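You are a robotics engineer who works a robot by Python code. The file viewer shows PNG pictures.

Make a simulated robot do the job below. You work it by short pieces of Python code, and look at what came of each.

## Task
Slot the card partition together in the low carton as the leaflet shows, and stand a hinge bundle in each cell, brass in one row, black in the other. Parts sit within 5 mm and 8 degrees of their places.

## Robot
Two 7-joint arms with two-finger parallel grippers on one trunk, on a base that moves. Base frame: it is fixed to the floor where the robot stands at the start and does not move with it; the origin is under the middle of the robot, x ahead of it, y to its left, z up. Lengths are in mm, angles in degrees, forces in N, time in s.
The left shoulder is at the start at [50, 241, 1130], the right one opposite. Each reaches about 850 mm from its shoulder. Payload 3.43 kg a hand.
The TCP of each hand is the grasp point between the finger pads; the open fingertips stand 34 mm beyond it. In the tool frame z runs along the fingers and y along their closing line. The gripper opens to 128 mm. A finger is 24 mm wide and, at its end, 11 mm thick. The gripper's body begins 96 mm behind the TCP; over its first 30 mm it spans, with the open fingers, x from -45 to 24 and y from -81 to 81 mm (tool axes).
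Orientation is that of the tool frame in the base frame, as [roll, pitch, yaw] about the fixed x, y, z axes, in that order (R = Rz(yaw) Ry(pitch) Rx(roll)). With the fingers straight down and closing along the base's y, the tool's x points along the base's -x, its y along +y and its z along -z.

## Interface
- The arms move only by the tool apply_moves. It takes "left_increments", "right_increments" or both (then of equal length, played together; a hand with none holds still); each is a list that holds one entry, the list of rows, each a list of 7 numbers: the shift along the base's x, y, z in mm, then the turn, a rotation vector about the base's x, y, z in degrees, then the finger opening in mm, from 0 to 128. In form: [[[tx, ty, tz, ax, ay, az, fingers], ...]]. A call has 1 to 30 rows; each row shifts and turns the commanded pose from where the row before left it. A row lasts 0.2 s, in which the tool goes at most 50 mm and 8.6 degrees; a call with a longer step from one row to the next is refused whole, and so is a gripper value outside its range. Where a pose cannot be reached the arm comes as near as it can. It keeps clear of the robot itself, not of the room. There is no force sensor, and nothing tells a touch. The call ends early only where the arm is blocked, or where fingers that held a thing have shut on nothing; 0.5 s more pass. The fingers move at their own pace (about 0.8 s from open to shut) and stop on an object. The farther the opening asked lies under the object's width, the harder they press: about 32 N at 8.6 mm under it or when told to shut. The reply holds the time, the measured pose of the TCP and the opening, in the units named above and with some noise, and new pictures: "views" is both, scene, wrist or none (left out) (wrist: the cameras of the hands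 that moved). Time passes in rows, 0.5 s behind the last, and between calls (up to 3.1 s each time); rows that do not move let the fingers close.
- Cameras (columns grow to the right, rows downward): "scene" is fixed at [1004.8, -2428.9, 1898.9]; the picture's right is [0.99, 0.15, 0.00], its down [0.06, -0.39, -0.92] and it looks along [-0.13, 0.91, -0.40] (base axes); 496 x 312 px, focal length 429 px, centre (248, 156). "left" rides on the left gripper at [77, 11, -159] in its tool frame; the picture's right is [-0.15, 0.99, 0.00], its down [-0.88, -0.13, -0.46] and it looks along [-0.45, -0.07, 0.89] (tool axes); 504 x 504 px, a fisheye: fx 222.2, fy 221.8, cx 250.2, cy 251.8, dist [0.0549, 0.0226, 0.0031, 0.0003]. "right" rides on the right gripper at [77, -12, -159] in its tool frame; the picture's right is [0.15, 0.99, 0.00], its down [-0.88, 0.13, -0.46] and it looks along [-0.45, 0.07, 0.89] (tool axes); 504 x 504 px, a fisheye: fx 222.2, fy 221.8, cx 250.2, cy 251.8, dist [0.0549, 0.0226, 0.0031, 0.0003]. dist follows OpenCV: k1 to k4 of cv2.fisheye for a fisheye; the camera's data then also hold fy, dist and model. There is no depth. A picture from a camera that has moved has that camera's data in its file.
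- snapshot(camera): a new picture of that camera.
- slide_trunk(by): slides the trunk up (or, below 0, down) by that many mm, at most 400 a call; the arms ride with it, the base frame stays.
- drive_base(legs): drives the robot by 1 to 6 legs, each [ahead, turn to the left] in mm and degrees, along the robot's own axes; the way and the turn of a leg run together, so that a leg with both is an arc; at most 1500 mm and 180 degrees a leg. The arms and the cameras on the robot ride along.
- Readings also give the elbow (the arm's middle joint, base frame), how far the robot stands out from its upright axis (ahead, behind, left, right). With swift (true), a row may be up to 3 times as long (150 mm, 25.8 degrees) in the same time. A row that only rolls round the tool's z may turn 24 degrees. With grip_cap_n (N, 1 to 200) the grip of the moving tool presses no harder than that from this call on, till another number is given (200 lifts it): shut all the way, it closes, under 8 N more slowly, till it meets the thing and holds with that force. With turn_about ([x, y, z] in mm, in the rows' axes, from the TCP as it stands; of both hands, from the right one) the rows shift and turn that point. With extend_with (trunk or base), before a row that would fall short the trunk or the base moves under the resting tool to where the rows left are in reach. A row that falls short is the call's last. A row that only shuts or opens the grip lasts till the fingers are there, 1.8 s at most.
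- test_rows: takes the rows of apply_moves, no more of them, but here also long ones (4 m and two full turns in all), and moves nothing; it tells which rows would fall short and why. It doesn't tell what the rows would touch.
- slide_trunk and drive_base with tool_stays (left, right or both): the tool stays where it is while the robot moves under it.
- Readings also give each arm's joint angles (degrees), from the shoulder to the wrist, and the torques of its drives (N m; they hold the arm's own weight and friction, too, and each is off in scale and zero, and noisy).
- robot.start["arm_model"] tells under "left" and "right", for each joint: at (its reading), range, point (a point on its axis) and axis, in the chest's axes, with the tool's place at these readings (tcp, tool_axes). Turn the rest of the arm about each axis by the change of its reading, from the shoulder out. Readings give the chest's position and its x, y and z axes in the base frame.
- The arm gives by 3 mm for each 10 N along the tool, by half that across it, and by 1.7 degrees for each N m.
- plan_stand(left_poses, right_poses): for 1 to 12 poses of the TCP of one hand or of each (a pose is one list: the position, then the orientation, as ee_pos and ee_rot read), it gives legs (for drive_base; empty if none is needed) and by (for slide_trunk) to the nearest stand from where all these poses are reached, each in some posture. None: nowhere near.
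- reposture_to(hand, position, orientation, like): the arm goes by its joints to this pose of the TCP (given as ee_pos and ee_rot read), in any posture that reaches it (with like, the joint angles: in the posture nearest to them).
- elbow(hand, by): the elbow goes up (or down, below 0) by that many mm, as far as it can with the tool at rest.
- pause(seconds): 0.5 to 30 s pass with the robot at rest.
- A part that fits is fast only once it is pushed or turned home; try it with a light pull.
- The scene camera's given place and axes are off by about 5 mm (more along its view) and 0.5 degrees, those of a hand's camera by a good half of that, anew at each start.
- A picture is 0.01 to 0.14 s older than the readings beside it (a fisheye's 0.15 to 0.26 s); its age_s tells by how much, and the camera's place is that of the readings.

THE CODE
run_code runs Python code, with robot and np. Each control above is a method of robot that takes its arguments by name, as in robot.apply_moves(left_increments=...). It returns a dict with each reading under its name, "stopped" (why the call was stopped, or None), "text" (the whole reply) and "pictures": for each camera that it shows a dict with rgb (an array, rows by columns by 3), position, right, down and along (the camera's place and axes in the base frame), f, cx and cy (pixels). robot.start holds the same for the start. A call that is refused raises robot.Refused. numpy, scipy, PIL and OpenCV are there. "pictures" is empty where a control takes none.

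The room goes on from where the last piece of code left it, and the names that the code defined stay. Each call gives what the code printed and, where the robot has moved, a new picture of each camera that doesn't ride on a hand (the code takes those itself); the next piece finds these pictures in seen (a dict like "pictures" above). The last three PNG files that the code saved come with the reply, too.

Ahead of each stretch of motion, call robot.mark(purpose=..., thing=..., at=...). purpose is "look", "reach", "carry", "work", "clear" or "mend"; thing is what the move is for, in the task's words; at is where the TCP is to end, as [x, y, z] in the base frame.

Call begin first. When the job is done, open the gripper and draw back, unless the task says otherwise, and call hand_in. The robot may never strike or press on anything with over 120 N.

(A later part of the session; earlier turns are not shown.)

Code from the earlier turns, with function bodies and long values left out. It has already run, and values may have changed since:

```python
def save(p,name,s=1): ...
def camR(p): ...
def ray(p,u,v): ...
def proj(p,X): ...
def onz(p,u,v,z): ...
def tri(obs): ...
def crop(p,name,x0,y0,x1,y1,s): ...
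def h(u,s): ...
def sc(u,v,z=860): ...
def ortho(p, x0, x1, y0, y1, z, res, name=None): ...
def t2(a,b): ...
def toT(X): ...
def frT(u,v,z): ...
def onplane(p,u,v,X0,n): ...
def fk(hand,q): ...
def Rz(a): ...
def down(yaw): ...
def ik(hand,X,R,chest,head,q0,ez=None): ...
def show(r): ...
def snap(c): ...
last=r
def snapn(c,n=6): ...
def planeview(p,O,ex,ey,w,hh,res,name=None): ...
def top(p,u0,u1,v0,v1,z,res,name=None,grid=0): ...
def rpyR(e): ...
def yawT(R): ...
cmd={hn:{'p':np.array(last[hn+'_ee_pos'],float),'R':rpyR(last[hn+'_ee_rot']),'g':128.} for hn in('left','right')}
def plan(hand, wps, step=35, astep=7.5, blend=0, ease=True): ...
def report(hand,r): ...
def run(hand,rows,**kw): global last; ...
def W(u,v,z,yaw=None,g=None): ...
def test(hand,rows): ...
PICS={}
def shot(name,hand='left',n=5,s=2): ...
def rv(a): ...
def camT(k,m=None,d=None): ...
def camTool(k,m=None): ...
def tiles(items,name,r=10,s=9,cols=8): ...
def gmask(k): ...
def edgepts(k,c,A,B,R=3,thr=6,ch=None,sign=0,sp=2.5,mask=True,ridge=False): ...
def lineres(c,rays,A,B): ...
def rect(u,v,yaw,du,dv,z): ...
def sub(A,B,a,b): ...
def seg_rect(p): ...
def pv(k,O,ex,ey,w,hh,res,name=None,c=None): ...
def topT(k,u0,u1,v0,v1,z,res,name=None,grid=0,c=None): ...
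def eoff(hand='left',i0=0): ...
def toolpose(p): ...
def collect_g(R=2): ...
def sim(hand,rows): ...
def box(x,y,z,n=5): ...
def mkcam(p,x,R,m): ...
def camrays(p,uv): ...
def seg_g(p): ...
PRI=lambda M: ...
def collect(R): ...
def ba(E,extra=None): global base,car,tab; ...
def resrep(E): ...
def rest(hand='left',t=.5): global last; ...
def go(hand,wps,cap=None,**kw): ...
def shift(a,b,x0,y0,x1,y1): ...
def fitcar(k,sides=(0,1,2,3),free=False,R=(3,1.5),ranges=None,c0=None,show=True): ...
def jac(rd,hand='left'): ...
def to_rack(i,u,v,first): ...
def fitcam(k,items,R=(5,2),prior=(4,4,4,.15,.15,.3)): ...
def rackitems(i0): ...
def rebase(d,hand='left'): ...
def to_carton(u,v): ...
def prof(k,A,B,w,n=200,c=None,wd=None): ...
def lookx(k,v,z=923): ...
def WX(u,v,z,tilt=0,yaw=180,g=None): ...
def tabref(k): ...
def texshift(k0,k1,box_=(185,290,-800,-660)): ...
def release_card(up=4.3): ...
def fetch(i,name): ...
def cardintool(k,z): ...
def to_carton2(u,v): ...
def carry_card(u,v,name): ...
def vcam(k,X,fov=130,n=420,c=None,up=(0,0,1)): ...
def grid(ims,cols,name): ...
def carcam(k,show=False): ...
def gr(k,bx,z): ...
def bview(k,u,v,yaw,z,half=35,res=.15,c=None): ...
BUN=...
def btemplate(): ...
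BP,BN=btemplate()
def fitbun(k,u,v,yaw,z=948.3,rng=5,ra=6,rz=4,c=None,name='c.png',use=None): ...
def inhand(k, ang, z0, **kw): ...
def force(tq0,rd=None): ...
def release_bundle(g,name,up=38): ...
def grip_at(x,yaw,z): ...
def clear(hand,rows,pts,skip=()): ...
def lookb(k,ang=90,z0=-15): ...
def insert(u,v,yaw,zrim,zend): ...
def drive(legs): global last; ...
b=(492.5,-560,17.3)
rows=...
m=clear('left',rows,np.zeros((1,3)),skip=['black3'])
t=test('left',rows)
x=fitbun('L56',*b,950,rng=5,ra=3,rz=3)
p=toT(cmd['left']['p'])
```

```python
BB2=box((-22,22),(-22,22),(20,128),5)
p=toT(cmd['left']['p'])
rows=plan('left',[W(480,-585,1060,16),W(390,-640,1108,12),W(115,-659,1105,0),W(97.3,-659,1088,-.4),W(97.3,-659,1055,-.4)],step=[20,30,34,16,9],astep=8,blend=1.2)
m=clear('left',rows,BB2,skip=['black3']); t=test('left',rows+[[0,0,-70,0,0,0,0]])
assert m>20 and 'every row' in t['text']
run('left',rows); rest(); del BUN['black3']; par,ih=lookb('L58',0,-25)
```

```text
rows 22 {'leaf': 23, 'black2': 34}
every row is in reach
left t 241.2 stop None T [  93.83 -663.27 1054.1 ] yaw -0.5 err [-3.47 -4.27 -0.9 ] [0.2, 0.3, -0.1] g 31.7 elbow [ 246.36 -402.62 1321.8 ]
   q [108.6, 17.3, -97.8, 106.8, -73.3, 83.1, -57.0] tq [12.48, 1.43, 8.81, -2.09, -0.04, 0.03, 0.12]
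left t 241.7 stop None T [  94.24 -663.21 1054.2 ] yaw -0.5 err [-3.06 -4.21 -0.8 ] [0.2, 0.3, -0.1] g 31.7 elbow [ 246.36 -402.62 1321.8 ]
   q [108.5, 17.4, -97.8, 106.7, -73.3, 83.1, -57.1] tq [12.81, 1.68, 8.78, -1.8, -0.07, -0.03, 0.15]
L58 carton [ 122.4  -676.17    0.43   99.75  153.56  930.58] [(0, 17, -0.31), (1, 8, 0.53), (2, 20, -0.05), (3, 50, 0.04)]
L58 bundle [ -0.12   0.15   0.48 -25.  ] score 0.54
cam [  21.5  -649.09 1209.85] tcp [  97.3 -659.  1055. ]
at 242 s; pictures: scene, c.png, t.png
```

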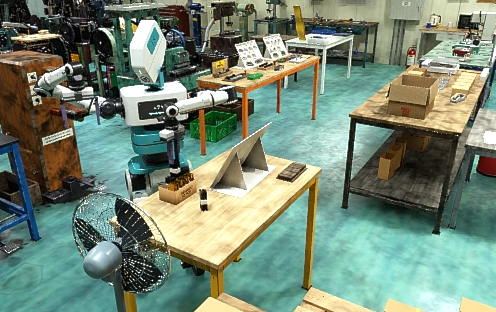

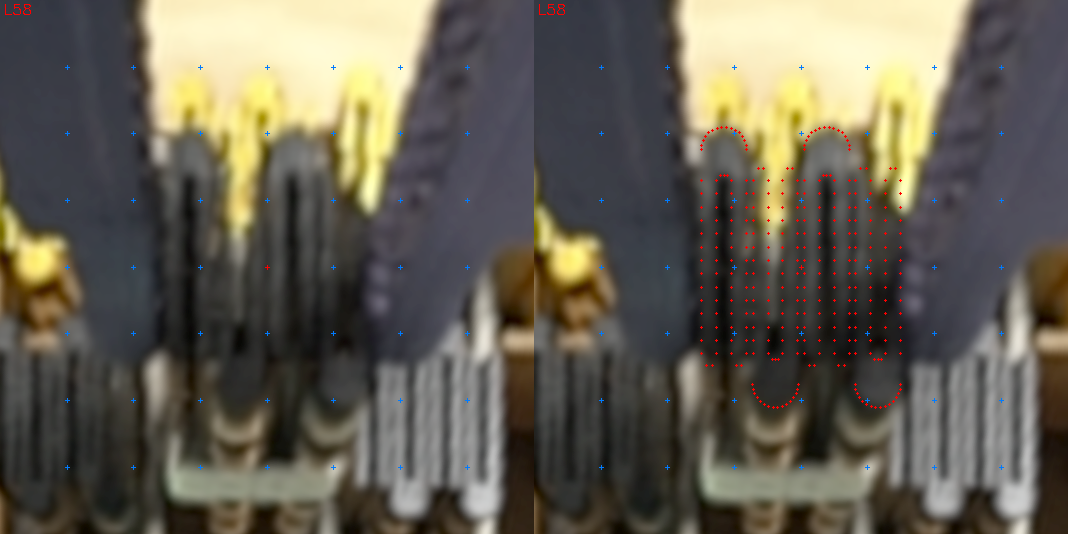

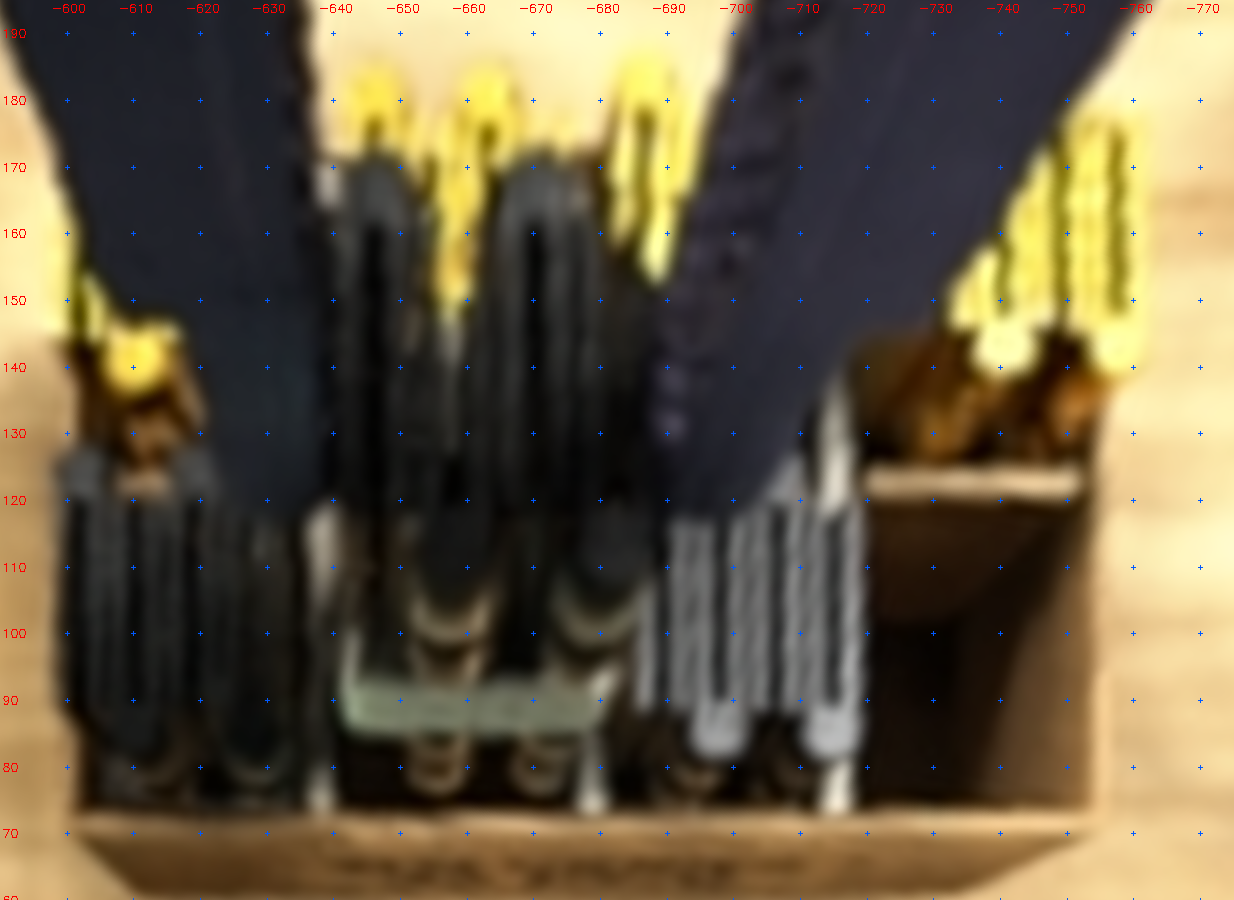

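```python
tqf=last['left_joint torques']
f=insert(97.7,-658.6,-.4,1050,993)
if f is not False:
    rest(); shot('L59',s=0); par=fitcar('L59',sides=(0,2,3),R=(4,1.5),ranges={0:[(.03,.12)],2:[(.45,.97)]})
    topT('L59',60,195,-775,-590,par[5]-2,.15,'t.png',10); crop(PICS['L59'],'c.png',130,170,350,320,5)
```

```text
left t 243.1 stop None T [  94.69 -662.48 1040.5 ] yaw -0.7 err [-3.01 -3.88 -0.5 ] [0.2, 0.1, -0.3] g 31.7 elbow [ 243.83 -404.87 1315.7 ]
   q [107.3, 17.4, -98.8, 107.4, -74.9, 81.9, -56.7] tq [12.55, 1.34, 8.75, -1.83, -0.11, -0.09, 0.15]
force 0.5554273591389187
left t 244.9 stop None T [  94.36 -661.96  993.1 ] yaw -0.5 err [-3.34 -3.36  0.1 ] [0.2, 0.3, -0.1] g 31.7 elbow [ 247.88 -414.55 1290.4 ]
   q [102.6, 16.7, -102.7, 108.1, -80.8, 77.8, -55.2] tq [12.67, 0.5, 8.64, -1.13, -0.07, -0.06, 0.15]
force 0.8972829208720029
left t 245.4 stop None T [  94.27 -662.    993.1 ] yaw -0.5 err [-3.43 -3.4   0.1 ] [0.2, 0.3, -0.1] g 31.7 elbow [ 247.88 -414.55 1290.4 ]
   q [102.6, 16.7, -102.7, 108.1, -80.8, 77.8, -55.2] tq [13.1, 0.53, 8.98, -0.92, -0.08, -0.05, 0.15]
L59 carton [ 122.66 -677.11    0.51   99.75  153.56  925.59] [(0, 4, -0.03), (2, 21, 0.03), (3, 66, 0.01)]
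at 245 s; pictures: scene, t.png, c.png
```

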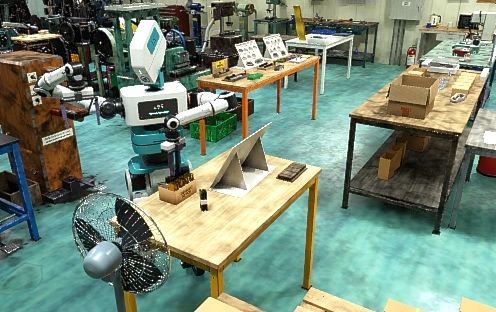

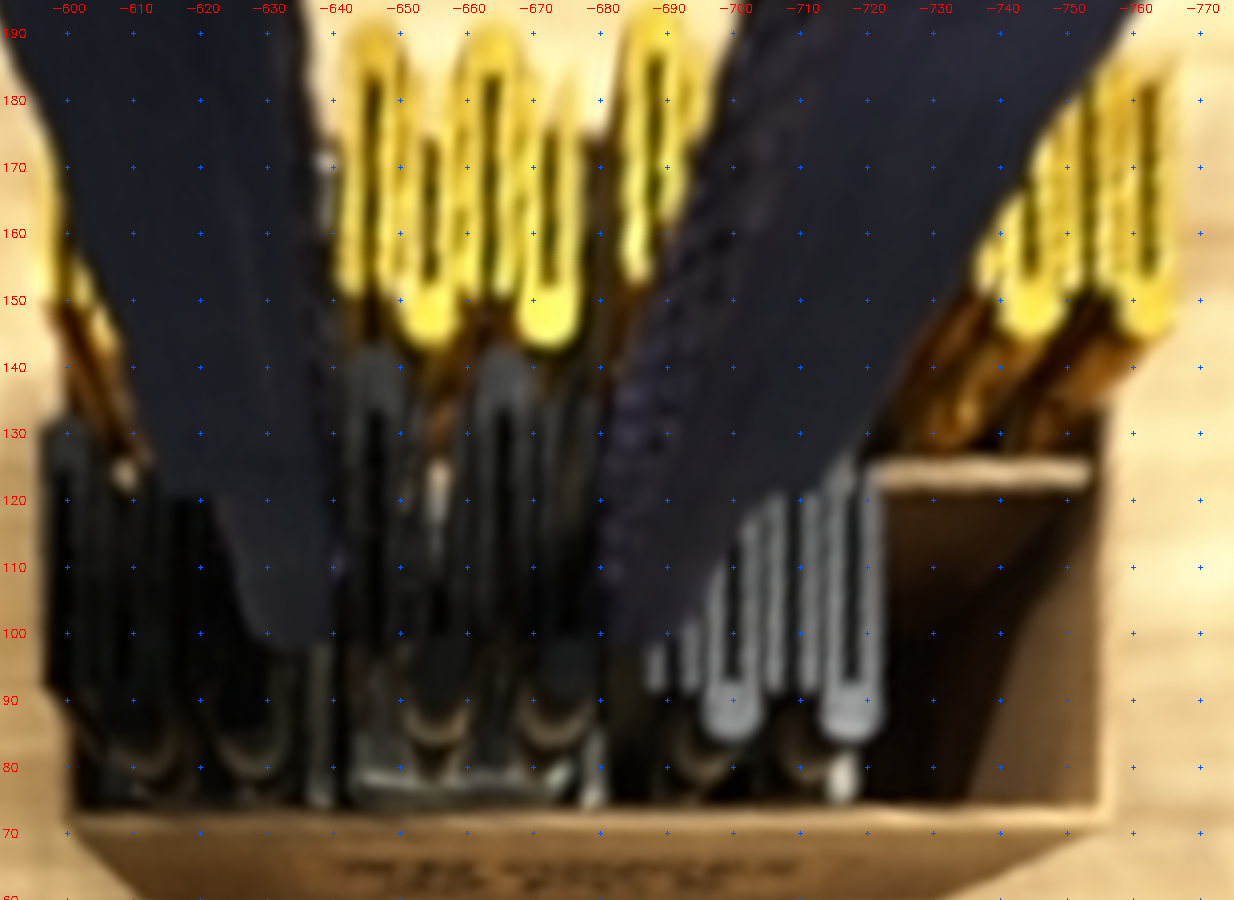

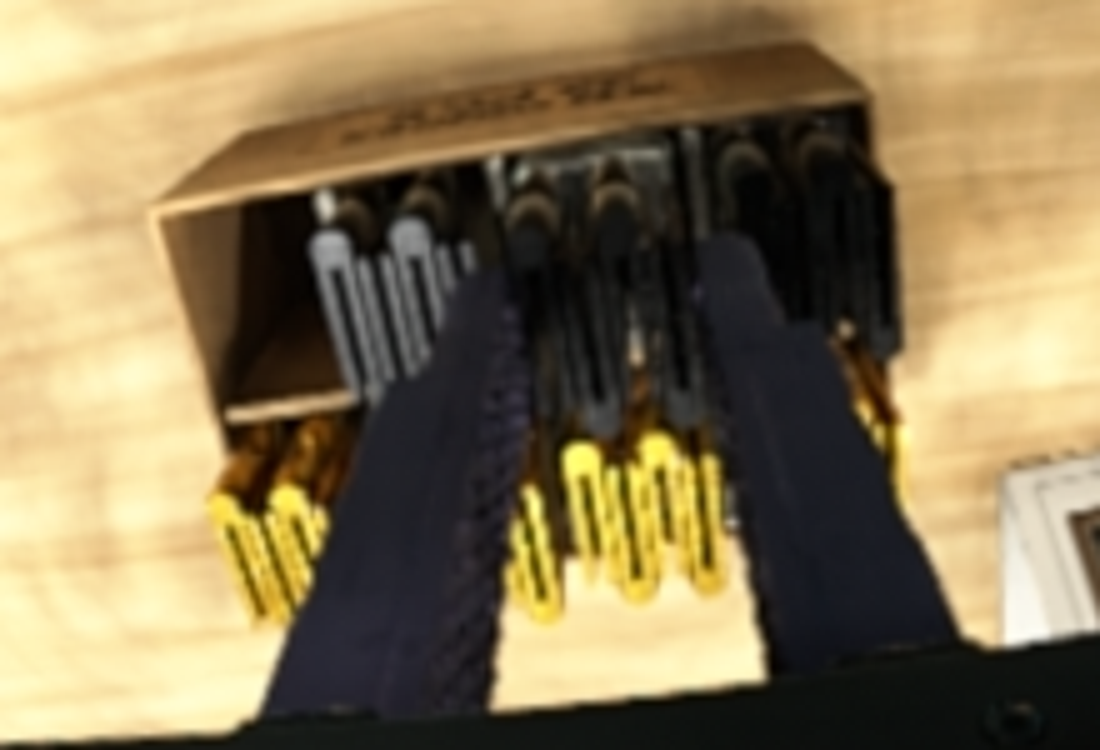

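```python
go('left',[W(97.7,-658.6,988)],step=3); print(force(tqf))
run('left',[[0]*7]*4,grip_cap_n=1.5); print(force(tqf))
```

```text
left t 246.3 stop None T [  96.04 -663.1   987.9 ] yaw -0.5 err [-1.66 -4.5  -0.1 ] [0.1, 0.3, -0.1] g 31.7 elbow [ 247.19 -412.13 1288.6 ]
   q [102.1, 16.7, -103.2, 108.0, -81.5, 77.4, -55.2] tq [12.88, 0.74, 8.58, -0.43, -0.1, -0.19, 0.17]
0.7310569324608357
left t 247.6 stop stopped in row 4 (left hand): the held thing left the tool; the commanded pose is now the measured one T [  94.59 -663.28  988.7 ] yaw -0.6 err [-3.11 -4.68  0.7 ] [-0.1, 0.2, -0.2] g 21.7 elbow [ 250.97 -410.01 1283.5 ]
   q [102.1, 16.8, -103.1, 108.3, -81.7, 77.2, -55.0] tq [10.84, 0.66, 7.15, -0.63, -0.11, -0.03, 0.15]
time: 247.6
left_ee_pos: [351.3, -592.4, 988.7]
left_ee_rot: [-179.9, -0.2, 156.7]
left_gripper_width: 21.7
left_joint angles: [102.1, 16.8, -103.1, 108.3, -81.7, 77.2, -55.0]
left_joint torques: [10.84, 0.66, 7.15, -0.63, -0.11, -0.03, 0.15]
left_elbow: [593.3, -419.1, 1283.5]
right_ee_pos: [-49.4, -679.2, 1249.9]
right_ee_rot: [179.9, 0.1, 121.0]
right_gripper_width: 128.0
right_joint angles: [25.5, 116.2, 15.9, 118.7, 134.7, -111.4, 35.3]
right_joint torques: [3.41, 8.32, 3.82, -3.92, -0.03, -0.04, 0.09]
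right_elbow: [-294.9, -555.1, 1363.0]
left joints allow a turn about the tool's z of: [110.0, -260.0]
trunk travel left (down, up): [-399.0, 2.0]
robot x, y, heading: [144.1, -285.9, -59.2]
stands out: [428.0, 280.0, 369.0, 590.0]
chest position: [145.2, -283.9, 1227.8]
chest axes: [[0.5149, -0.8573, 0.0], [0.8573, 0.5149, 0.0], [0.0, 0.0, 1.0]]
stopped in row 4 (left hand): the held thing left the tool; the commanded pose is now the measured one
Traceback (most recent call last):
  File "code92", line 3, in <module>
    run('left',[[0]*7]*4,grip_cap_n=1.5); print(force(tqf))
    ~~~^^^^^^^^^^^^^^^^^^^^^^^^^^^^^^^^^
  File "code9", line 44, in run
    if r['stopped']: print(r['text']); raise RuntimeError('stopped')
                                       ^^^^^^^^^^^^^^^^^^^^^^^^^^^^^
RuntimeError: stopped
at 248 s; pictures: scene
```

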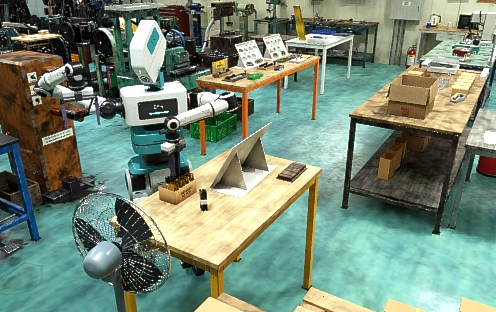

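```python
p=toT(cmd['left']['p']); robot.mark(purpose='clear',thing='third black hinge bundle',at=frT(p[0],p[1],1015).round().tolist())
run('left',[[0,0,5,0,0,0,30],[0,0,11,0,0,0,42],[0,0,11,0,0,0,54]],grip_cap_n=200)
shot('L60',s=0); par=fitcar('L60',sides=(0,2,3),R=(6,1.5),ranges={0:[(.03,.12)],2:[(.45,.97)]})
topT('L60',60,195,-775,-590,952,.15,'t.png',10); crop(PICS['L60'],'c.png',130,160,350,310,5)
```

```text
left t 248.8 stop None T [  95.04 -661.24 1013.6 ] yaw -0.6 err [-2.66 -2.64 -1.4 ] [-0.2, 0.2, -0.2] g 53.6 elbow [ 252.58 -406.09 1296.4 ]
   q [104.3, 17.7, -100.7, 108.4, -78.8, 79.6, -55.8] tq [11.15, 0.59, 7.03, -1.09, 0.01, 0.04, 0.18]
L60 carton [ 121.9  -678.06    0.36   99.75  153.56  926.63] [(0, 3, -0.09), (2, 17, -0.02), (3, 61, 0.02)]
at 249 s; pictures: scene, t.png, c.png
```

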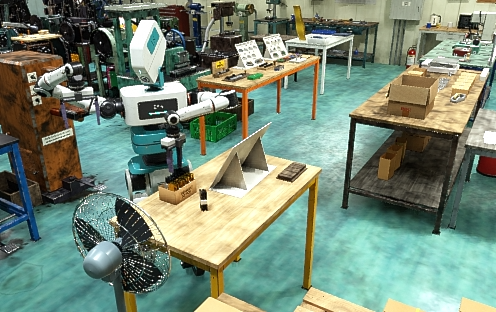

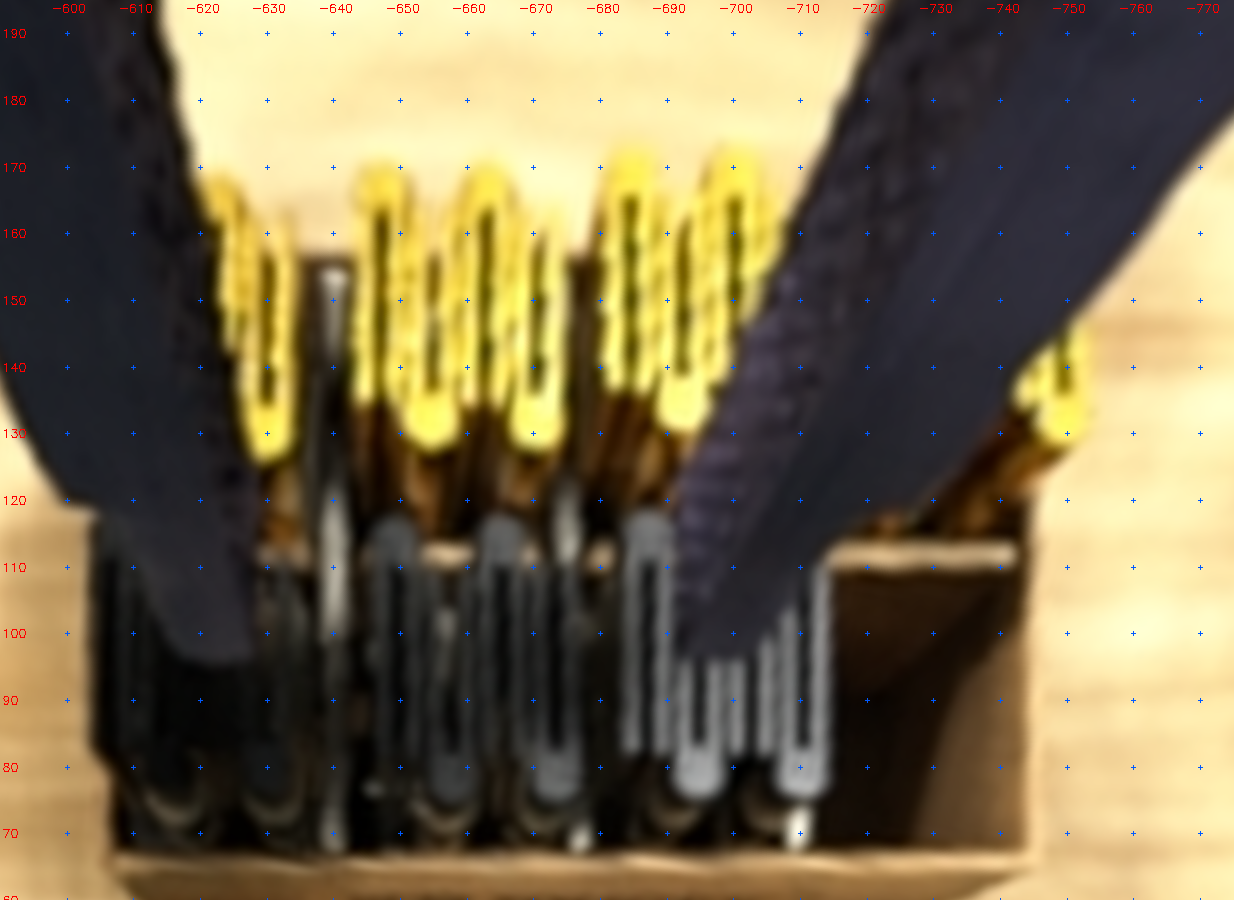

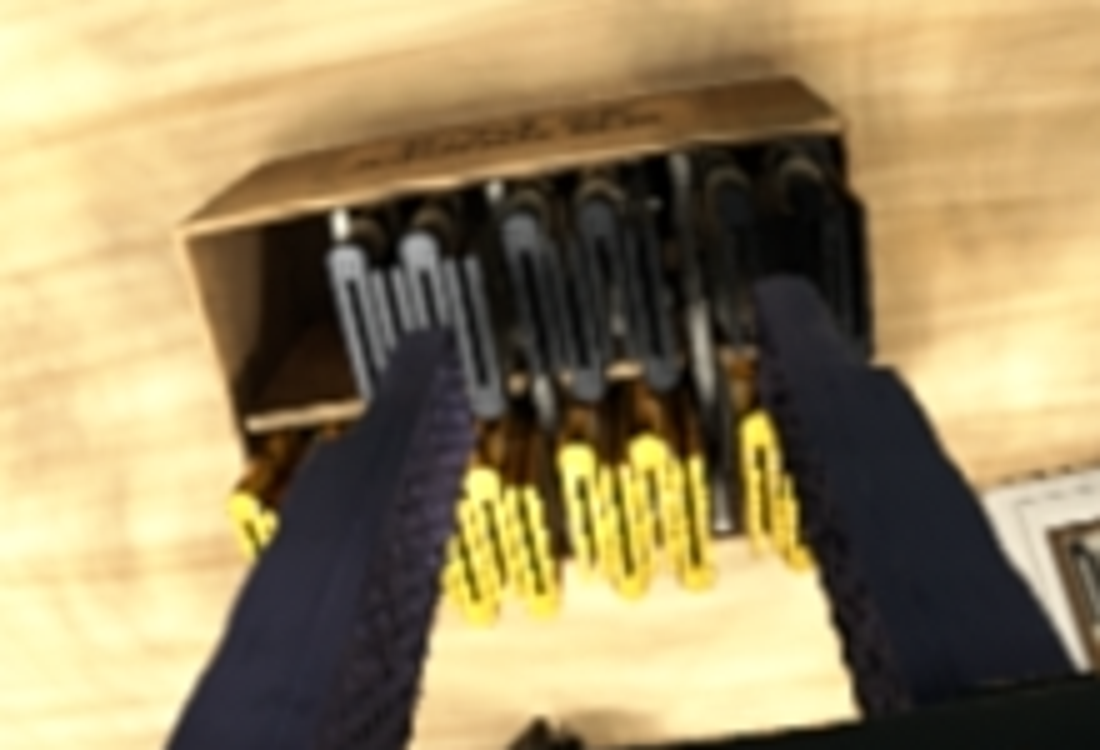

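```python
b=BUN['black2']
rows=plan('left',[W(125,-665,1025,-5,56),W(b[0]-8,b[1]+2,1020,b[2],56),W(b[0],b[1],1002,b[2],56),W(b[0],b[1],977,b[2],56)],step=[25,36,18,13],blend=1.)
m=clear('left',rows,np.zeros((1,3)),skip=['black2']); t=test('left',rows)
assert m>22 and 'every row' in t['text']
robot.mark(purpose='reach',thing='last black hinge bundle',at=frT(b[0],b[1],975).round().tolist())
run('left',rows); rest(); shot('L61',s=0); x=fitbun('L61',*b,949,rng=5,ra=3,rz=3)
```

```text
rows 11 {'leaf': 79}
every row is in reach
left t 251.4 stop None T [ 303.85 -723.27  978.2 ] yaw -45.6 err [-4.05 -7.17  1.2 ] [-0.14, 0.28, 0.0] g 56.4 elbow [ 246.9  -431.12 1243.9 ]
   q [93.3, 14.3, -99.2, 61.4, -82.9, 84.1, -142.8] tq [14.89, 0.18, 6.24, -0.02, -0.17, -0.12, 0.2]
left t 251.9 stop None T [ 303.67 -723.35  978.4 ] yaw -45.6 err [-4.23 -7.25  1.4 ] [-0.21, 0.21, -0.0] g 56.4 elbow [ 247.7  -425.79 1243.2 ]
   q [93.3, 14.3, -99.2, 61.5, -82.9, 84.0, -142.8] tq [15.4, 0.54, 6.47, -0.25, -0.09, 0.0, 0.16]
L61 bundle [ 309.72 -711.57  -45.55  954.48] score 0.71
at 252 s; pictures: scene, c.png
```

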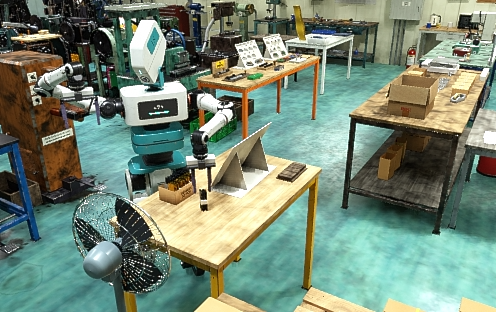

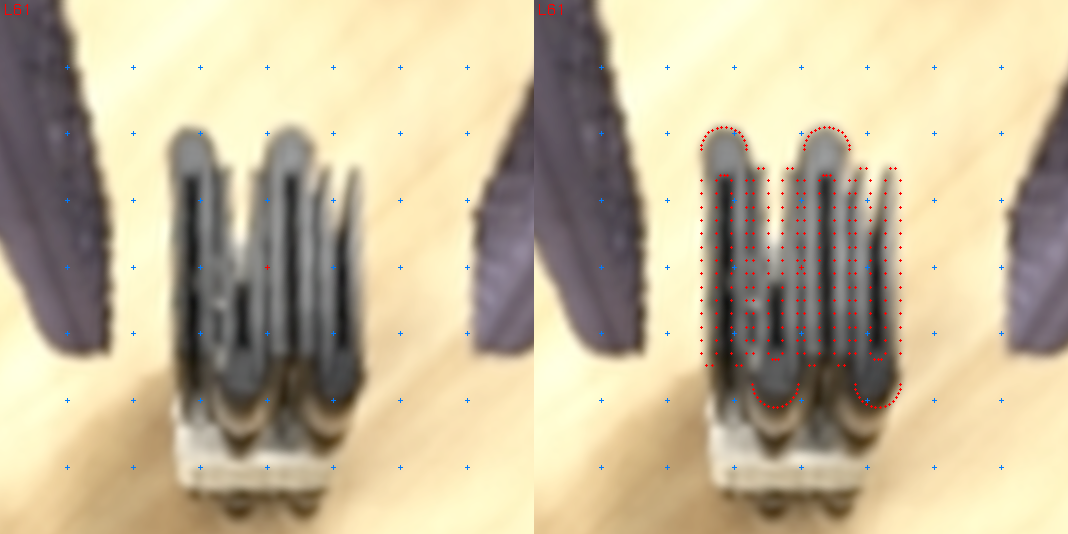

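```python
use=~((BP[:,0]<-15))
x=fitbun('L61',311.5,-713.3,-45.5,949,rng=2,ra=0,rz=3,use=use)
fitbun('L56',492.9,-560,17.5,949,rng=2,ra=0,rz=3,use=use,name=None); save(PICS['L61'],'t.png',2)
```

```text
L61 bundle [ 310.64 -712.72  -45.53  951.8 ] score 0.64
L56 bundle [ 491.67 -560.16   16.91  950.83] score 0.60
at 252 s; pictures: c.png, t.png
```

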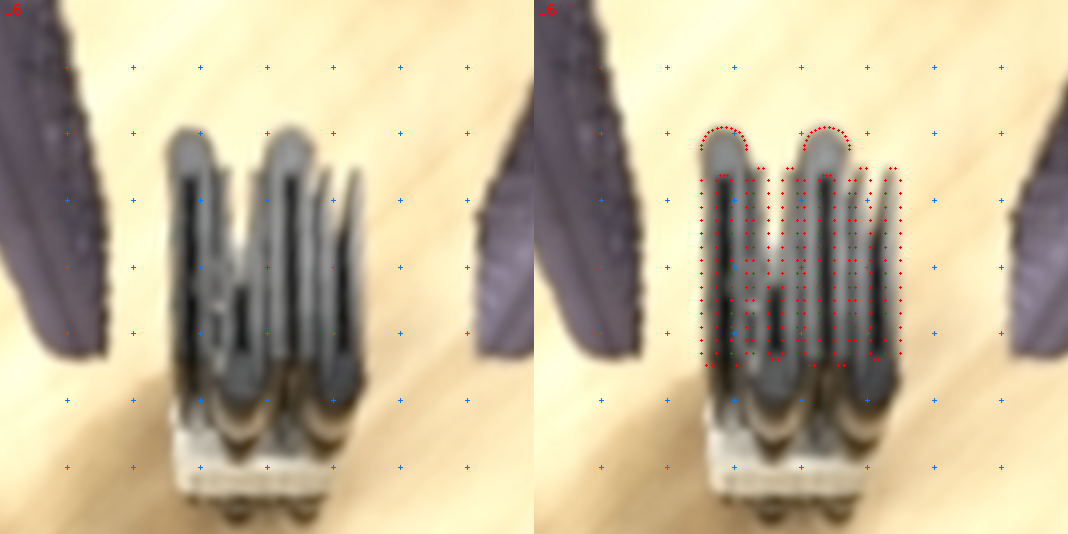

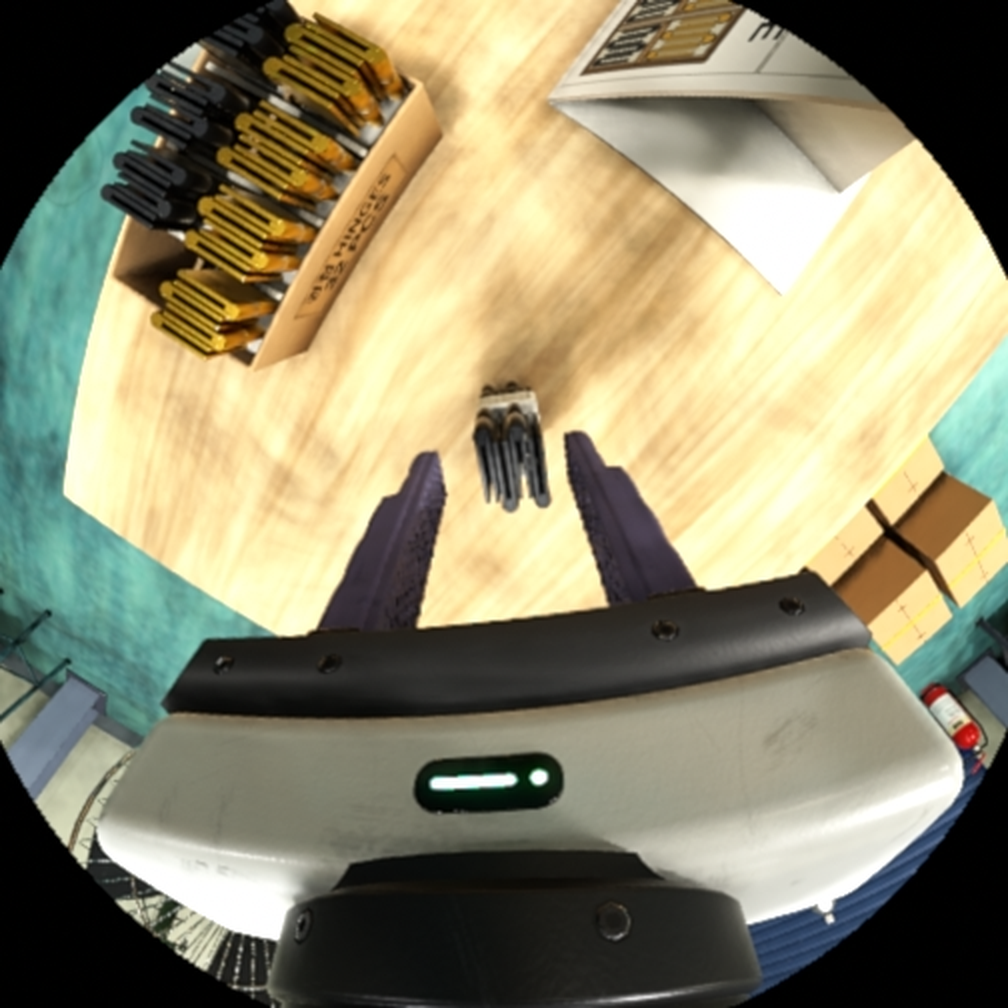

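```python
x=fitbun('L61',311.5,-713.4,-45.5,949,rng=1,ra=0,rz=0,use=use,name=None)
grip_at(x,x[2],974)
assert 29<last['left_gripper_width']<34
robot.mark(purpose='carry',thing='last black hinge bundle into the near right cell',at=frT(97.5,-736.5,988).round().tolist())
p=toT(cmd['left']['p'])
rows=plan('left',[W(p[0],p[1],995),W(p[0]-25,p[1]-2,1108,-36),W(115,-736,1108,0),W(97.6,-736.3,1088,.3),W(97.6,-736.3,1055,.3)],step=[9,26,34,16,9],astep=7,blend=1.2)
m=clear('left',rows,BB2,skip=['black2']); t=test('left',rows+[[0,0,-70,0,0,0,0]])
assert m>20 and 'every row' in t['text']
run('left',rows); rest(); del BUN['black2']; par,ih=lookb('L62',0,-25)
```

```text
L61 bundle [ 311.61 -713.82  -45.5   949.  ] score 0.63
left t 253.4 stop None T [ 309.39 -718.89  973.7 ] yaw -45.6 err [-2.22 -5.07 -0.3 ] [-0.21, 0.36, -0.1] g 31.4 elbow [ 247.79 -423.92 1241.  ]
   q [92.9, 14.9, -99.3, 61.5, -83.0, 83.7, -143.3] tq [15.1, 1.09, 6.04, -0.59, -0.37, 0.18, 0.12]
rows 19 {'leaf': 79}
every row is in reach
left t 257.8 stop None T [  95.15 -740.54 1054.6 ] yaw 0.3 err [-2.45 -4.24 -0.4 ] [-0.0, 0.1, -0.0] g 31.4 elbow [ 212.76 -467.94 1315.6 ]
   q [107.3, 4.9, -98.7, 87.4, -72.3, 83.7, -63.1] tq [14.47, 1.65, 8.79, -2.3, 0.03, 0.04, 0.19]
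left t 258.3 stop None T [  95.32 -740.69 1054.5 ] yaw 0.3 err [-2.28 -4.39 -0.5 ] [-0.1, 0.3, 0.0] g 31.4 elbow [ 212.76 -467.94 1315.6 ]
   q [107.3, 4.9, -98.7, 87.4, -72.3, 83.7, -63.3] tq [14.01, 2.41, 8.97, -1.96, -0.09, -0.04, 0.18]
L62 carton [ 121.08 -679.21    0.17   99.75  153.56  930.43] [(0, 12, -0.19), (1, 13, 0.22), (2, 9, -0.26), (3, 46, 0.03)]
L62 bundle [  0.62   0.18   0.47 -25.  ] score 0.63
cam [  21.69 -727.32 1209.85] tcp [  97.6 -736.3 1055. ]
at 258 s; pictures: scene, c.png, t.png
```

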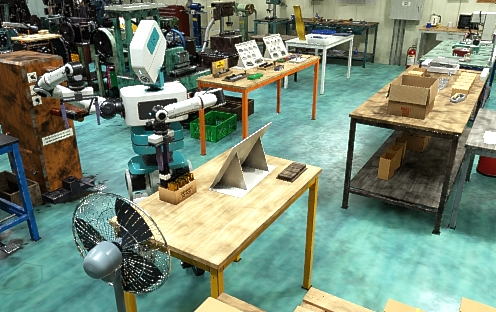

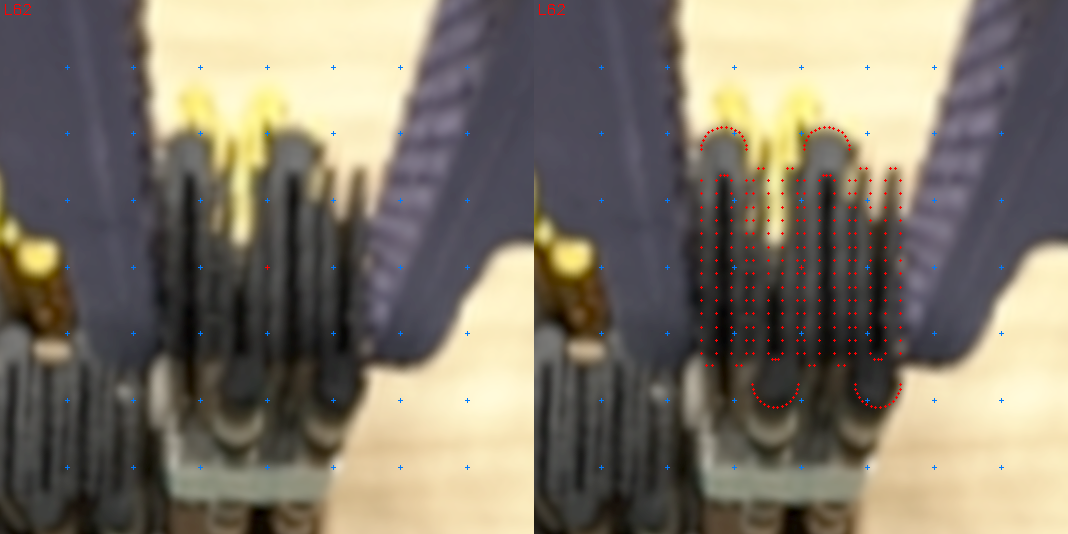

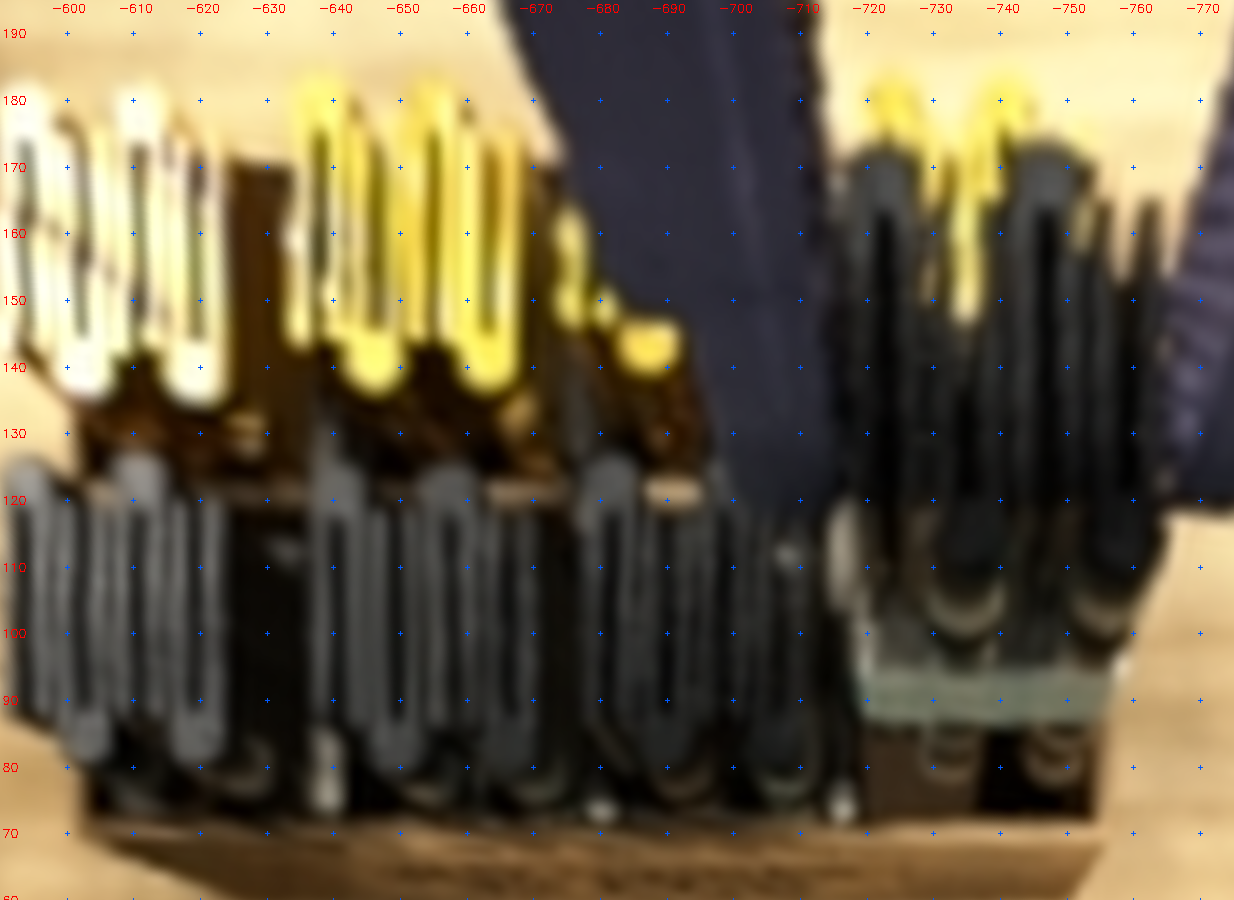

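```python
f=insert(96.5,-736.4,.1,1048.5,988)
```

```text
left t 259.7 stop None T [  95.39 -740.34 1039.9 ] yaw 0.3 err [-1.11 -3.94  0.4 ] [-0.1, 0.2, 0.2] g 31.4 elbow [ 214.47 -461.92 1309.3 ]
   q [106.0, 4.7, -99.7, 88.3, -73.6, 82.3, -62.4] tq [14.08, 1.91, 8.83, -1.72, -0.08, -0.04, 0.15]
force 0.3229173479333067
left t 261.6 stop None T [  93.41 -741.05  987.2 ] yaw 0.3 err [-3.09 -4.65 -0.8 ] [-0.1, 0.3, 0.2] g 31.4 elbow [ 218.81 -473.33 1280.8 ]
   q [101.2, 4.0, -103.4, 88.8, -78.2, 77.7, -61.3] tq [14.01, 0.83, 8.87, -1.37, -0.12, -0.03, 0.2]
force 0.6661405829970718
at 262 s; pictures: scene
```

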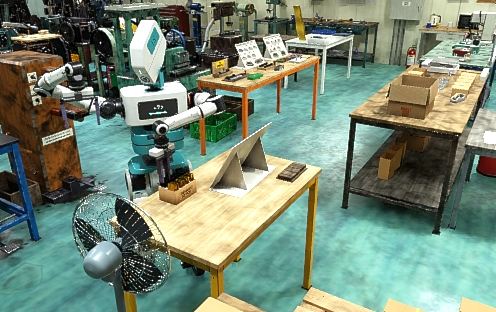

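```python
robot.mark(purpose='clear',thing='packed carton',at=frT(60,-670,1160).round().tolist())
run('left',[[0,0,0,0,0,0,40],[0,0,0,0,0,0,40],[0,0,3,0,0,0,42],[0,0,10,0,0,0,55]])
go('left',[W(96,-695,1060,0,128)],step=22); rest(); shot('L63')
par=fitcar('L63',R=(4,1.5),ranges={0:[(.03,.12)],2:[(.88,.97)]})
topT('L63',60,195,-775,-590,952,.15,'t.png',10); topT('L63',60,195,-775,-590,924,.15,'c.png',10);
```

```text
left t 263.5 stop None T [  92.9  -739.32 1001.9 ] yaw 0.3 err [-3.6  -2.92  0.9 ] [-0.1, 0.2, 0.2] g 54.6 elbow [ 216.66 -469.24 1288.6 ]
   q [102.4, 4.4, -102.3, 89.1, -77.1, 79.0, -61.3] tq [11.81, 0.62, 7.18, -1.23, -0.08, -0.02, 0.13]
left t 264.9 stop None T [  93.57 -700.23 1061.8 ] yaw -0.3 err [-2.43 -5.23  1.8 ] [-0.1, 0.3, -0.3] g 127.8 elbow [ 228.35 -431.61 1328.  ]
   q [109.3, 11.6, -98.5, 98.1, -71.6, 82.9, -59.9] tq [11.13, 0.99, 6.97, -1.06, 0.02, 0.06, 0.2]
left t 265.4 stop None T [  93.4  -700.09 1061.6 ] yaw -0.1 err [-2.6  -5.09  1.6 ] [0.0, 0.4, -0.1] g 127.8 elbow [ 228.97 -432.33 1328.  ]
   q [109.3, 11.5, -98.5, 98.1, -71.6, 83.0, -59.9] tq [11.21, 0.83, 6.98, -1.65, -0.1, -0.05, 0.15]
L63 carton [ 121.89 -677.62    0.47   99.75  153.56  929.53] [(0, 3, 0.1), (1, 31, -0.08), (2, 2, 0.3), (3, 51, -0.05)]
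at 265 s; pictures: scene, L63.png, t.png, c.png
```

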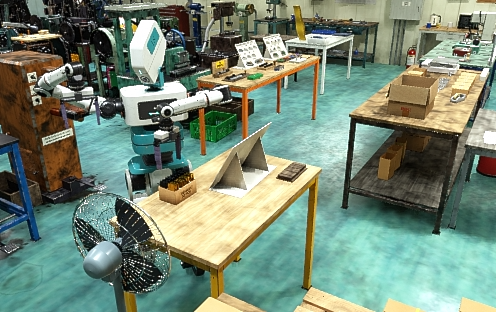

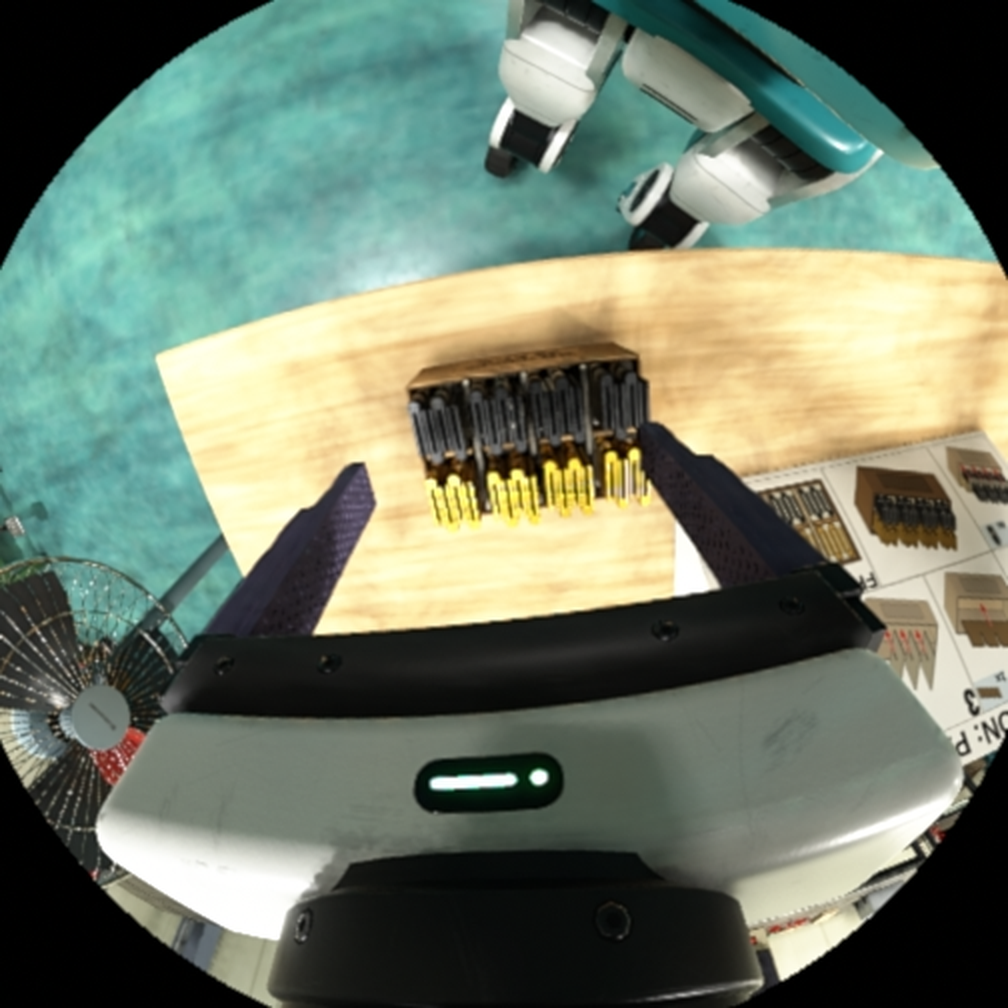

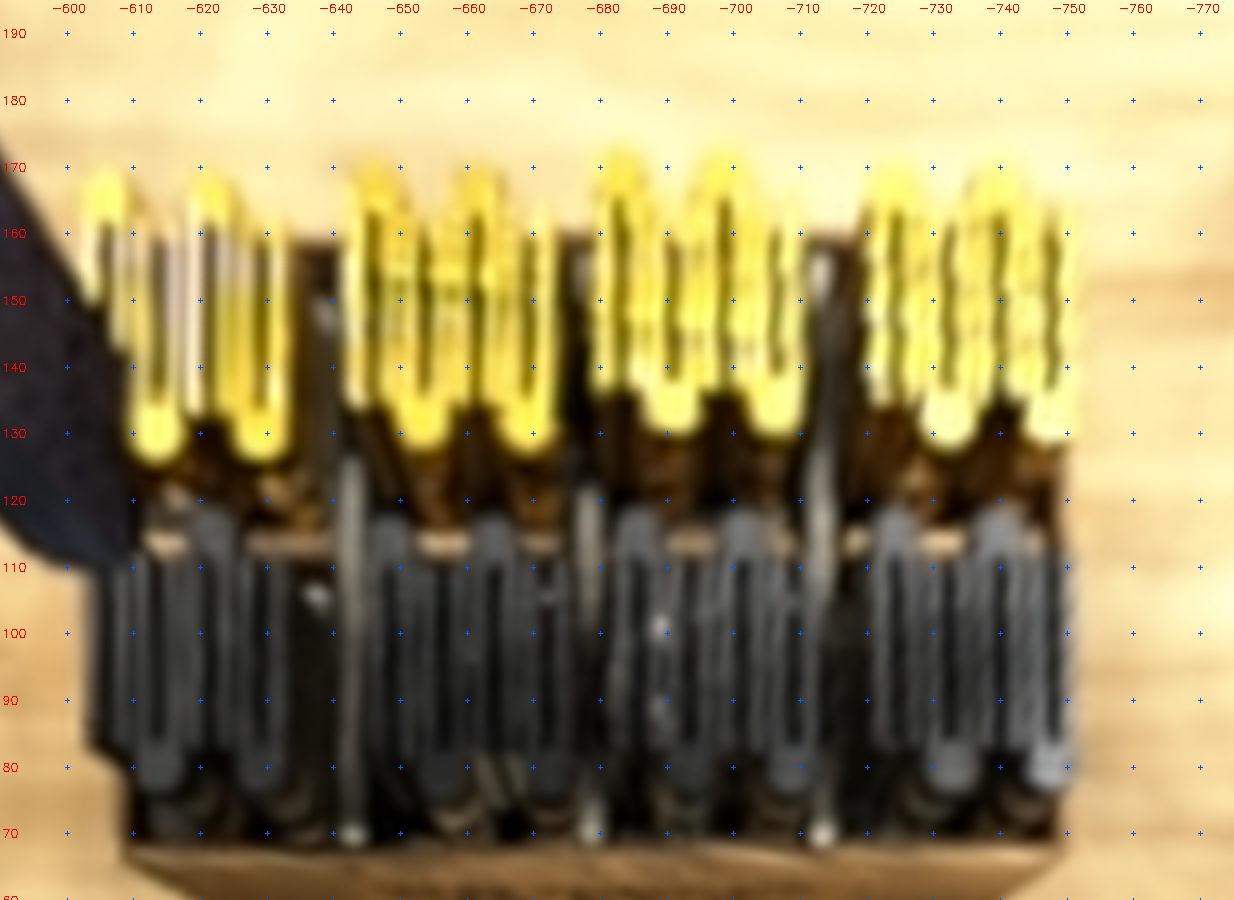

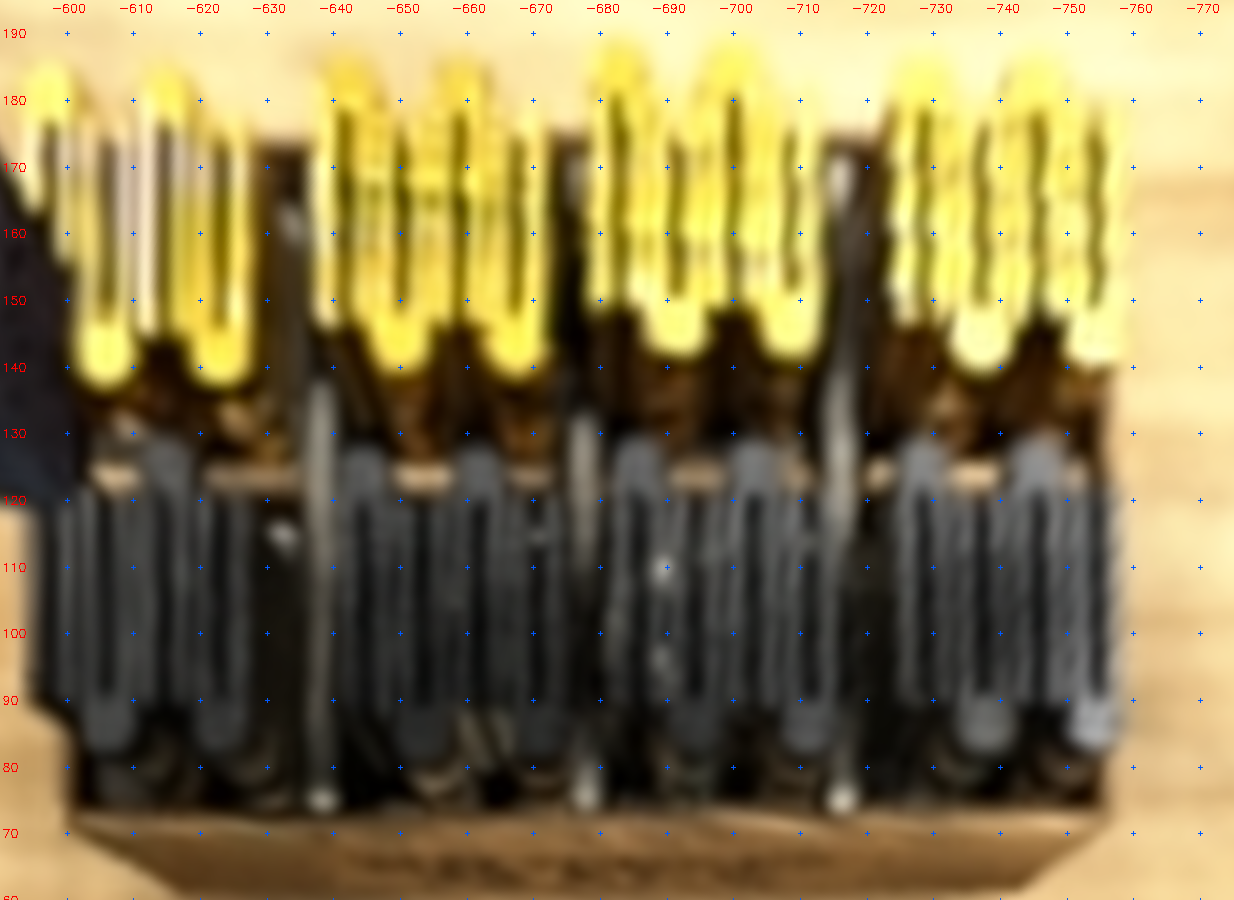

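```python
cu,cv=123.3,-677.8
for du in(25.5,-25.5):
    for dv in(58.5,19.5,-19.5,-58.5):
        x=fitbun('L63',cu+du,cv+dv,0,952.5,rng=3,ra=0,rz=0,name=None); print('    offset',x[:2]-[cu+du,cv+dv],'yaw',round(x[2]-.4,1))
go('left',[W(60,-670,1160,0,128)],step=30)
S2=robot.snapshot(camera='scene')['pictures']['scene']; crop(S2,'c.png',140,100,340,230,6)
```

```text
L63 bundle [ 146.87 -617.45    0.14  952.5 ] score 0.69
    offset [-1.93  1.85] yaw -0.3
L63 bundle [ 148.39 -657.65   -1.09  952.51] score 0.69
    offset [-0.41  0.65] yaw -1.5
L63 bundle [ 150.55 -694.73   -0.15  952.52] score 0.68
    offset [1.75 2.57] yaw -0.6
L63 bundle [ 148.72 -736.02    0.23  952.5 ] score 0.62
    offset [-0.08  0.28] yaw -0.2
L63 bundle [  97.26 -617.63    0.03  952.51] score 0.59
    offset [-0.54  1.67] yaw -0.4
L63 bundle [  96.54 -660.28    0.58  952.5 ] score 0.59
    offset [-1.26 -1.98] yaw 0.2
L63 bundle [  97.44 -697.35   -0.9   952.5 ] score 0.68
    offset [-0.36 -0.05] yaw -1.3
L63 bundle [  97.7  -736.09    0.51  952.5 ] score 0.69
    offset [-0.1   0.21] yaw 0.1
left t 267.5 stop None T [  58.12 -673.   1158.  ] yaw -0.1 err [-1.88 -3.   -2.  ] [0.0, 0.4, -0.1] g 127.8 elbow [ 211.07 -413.37 1374.5 ]
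   q [119.0, 12.2, -89.7, 99.6, -60.8, 91.3, -56.0] tq [9.68, 1.52, 6.41, -2.16, -0.13, -0.12, 0.18]
at 268 s; pictures: scene, c.png
```

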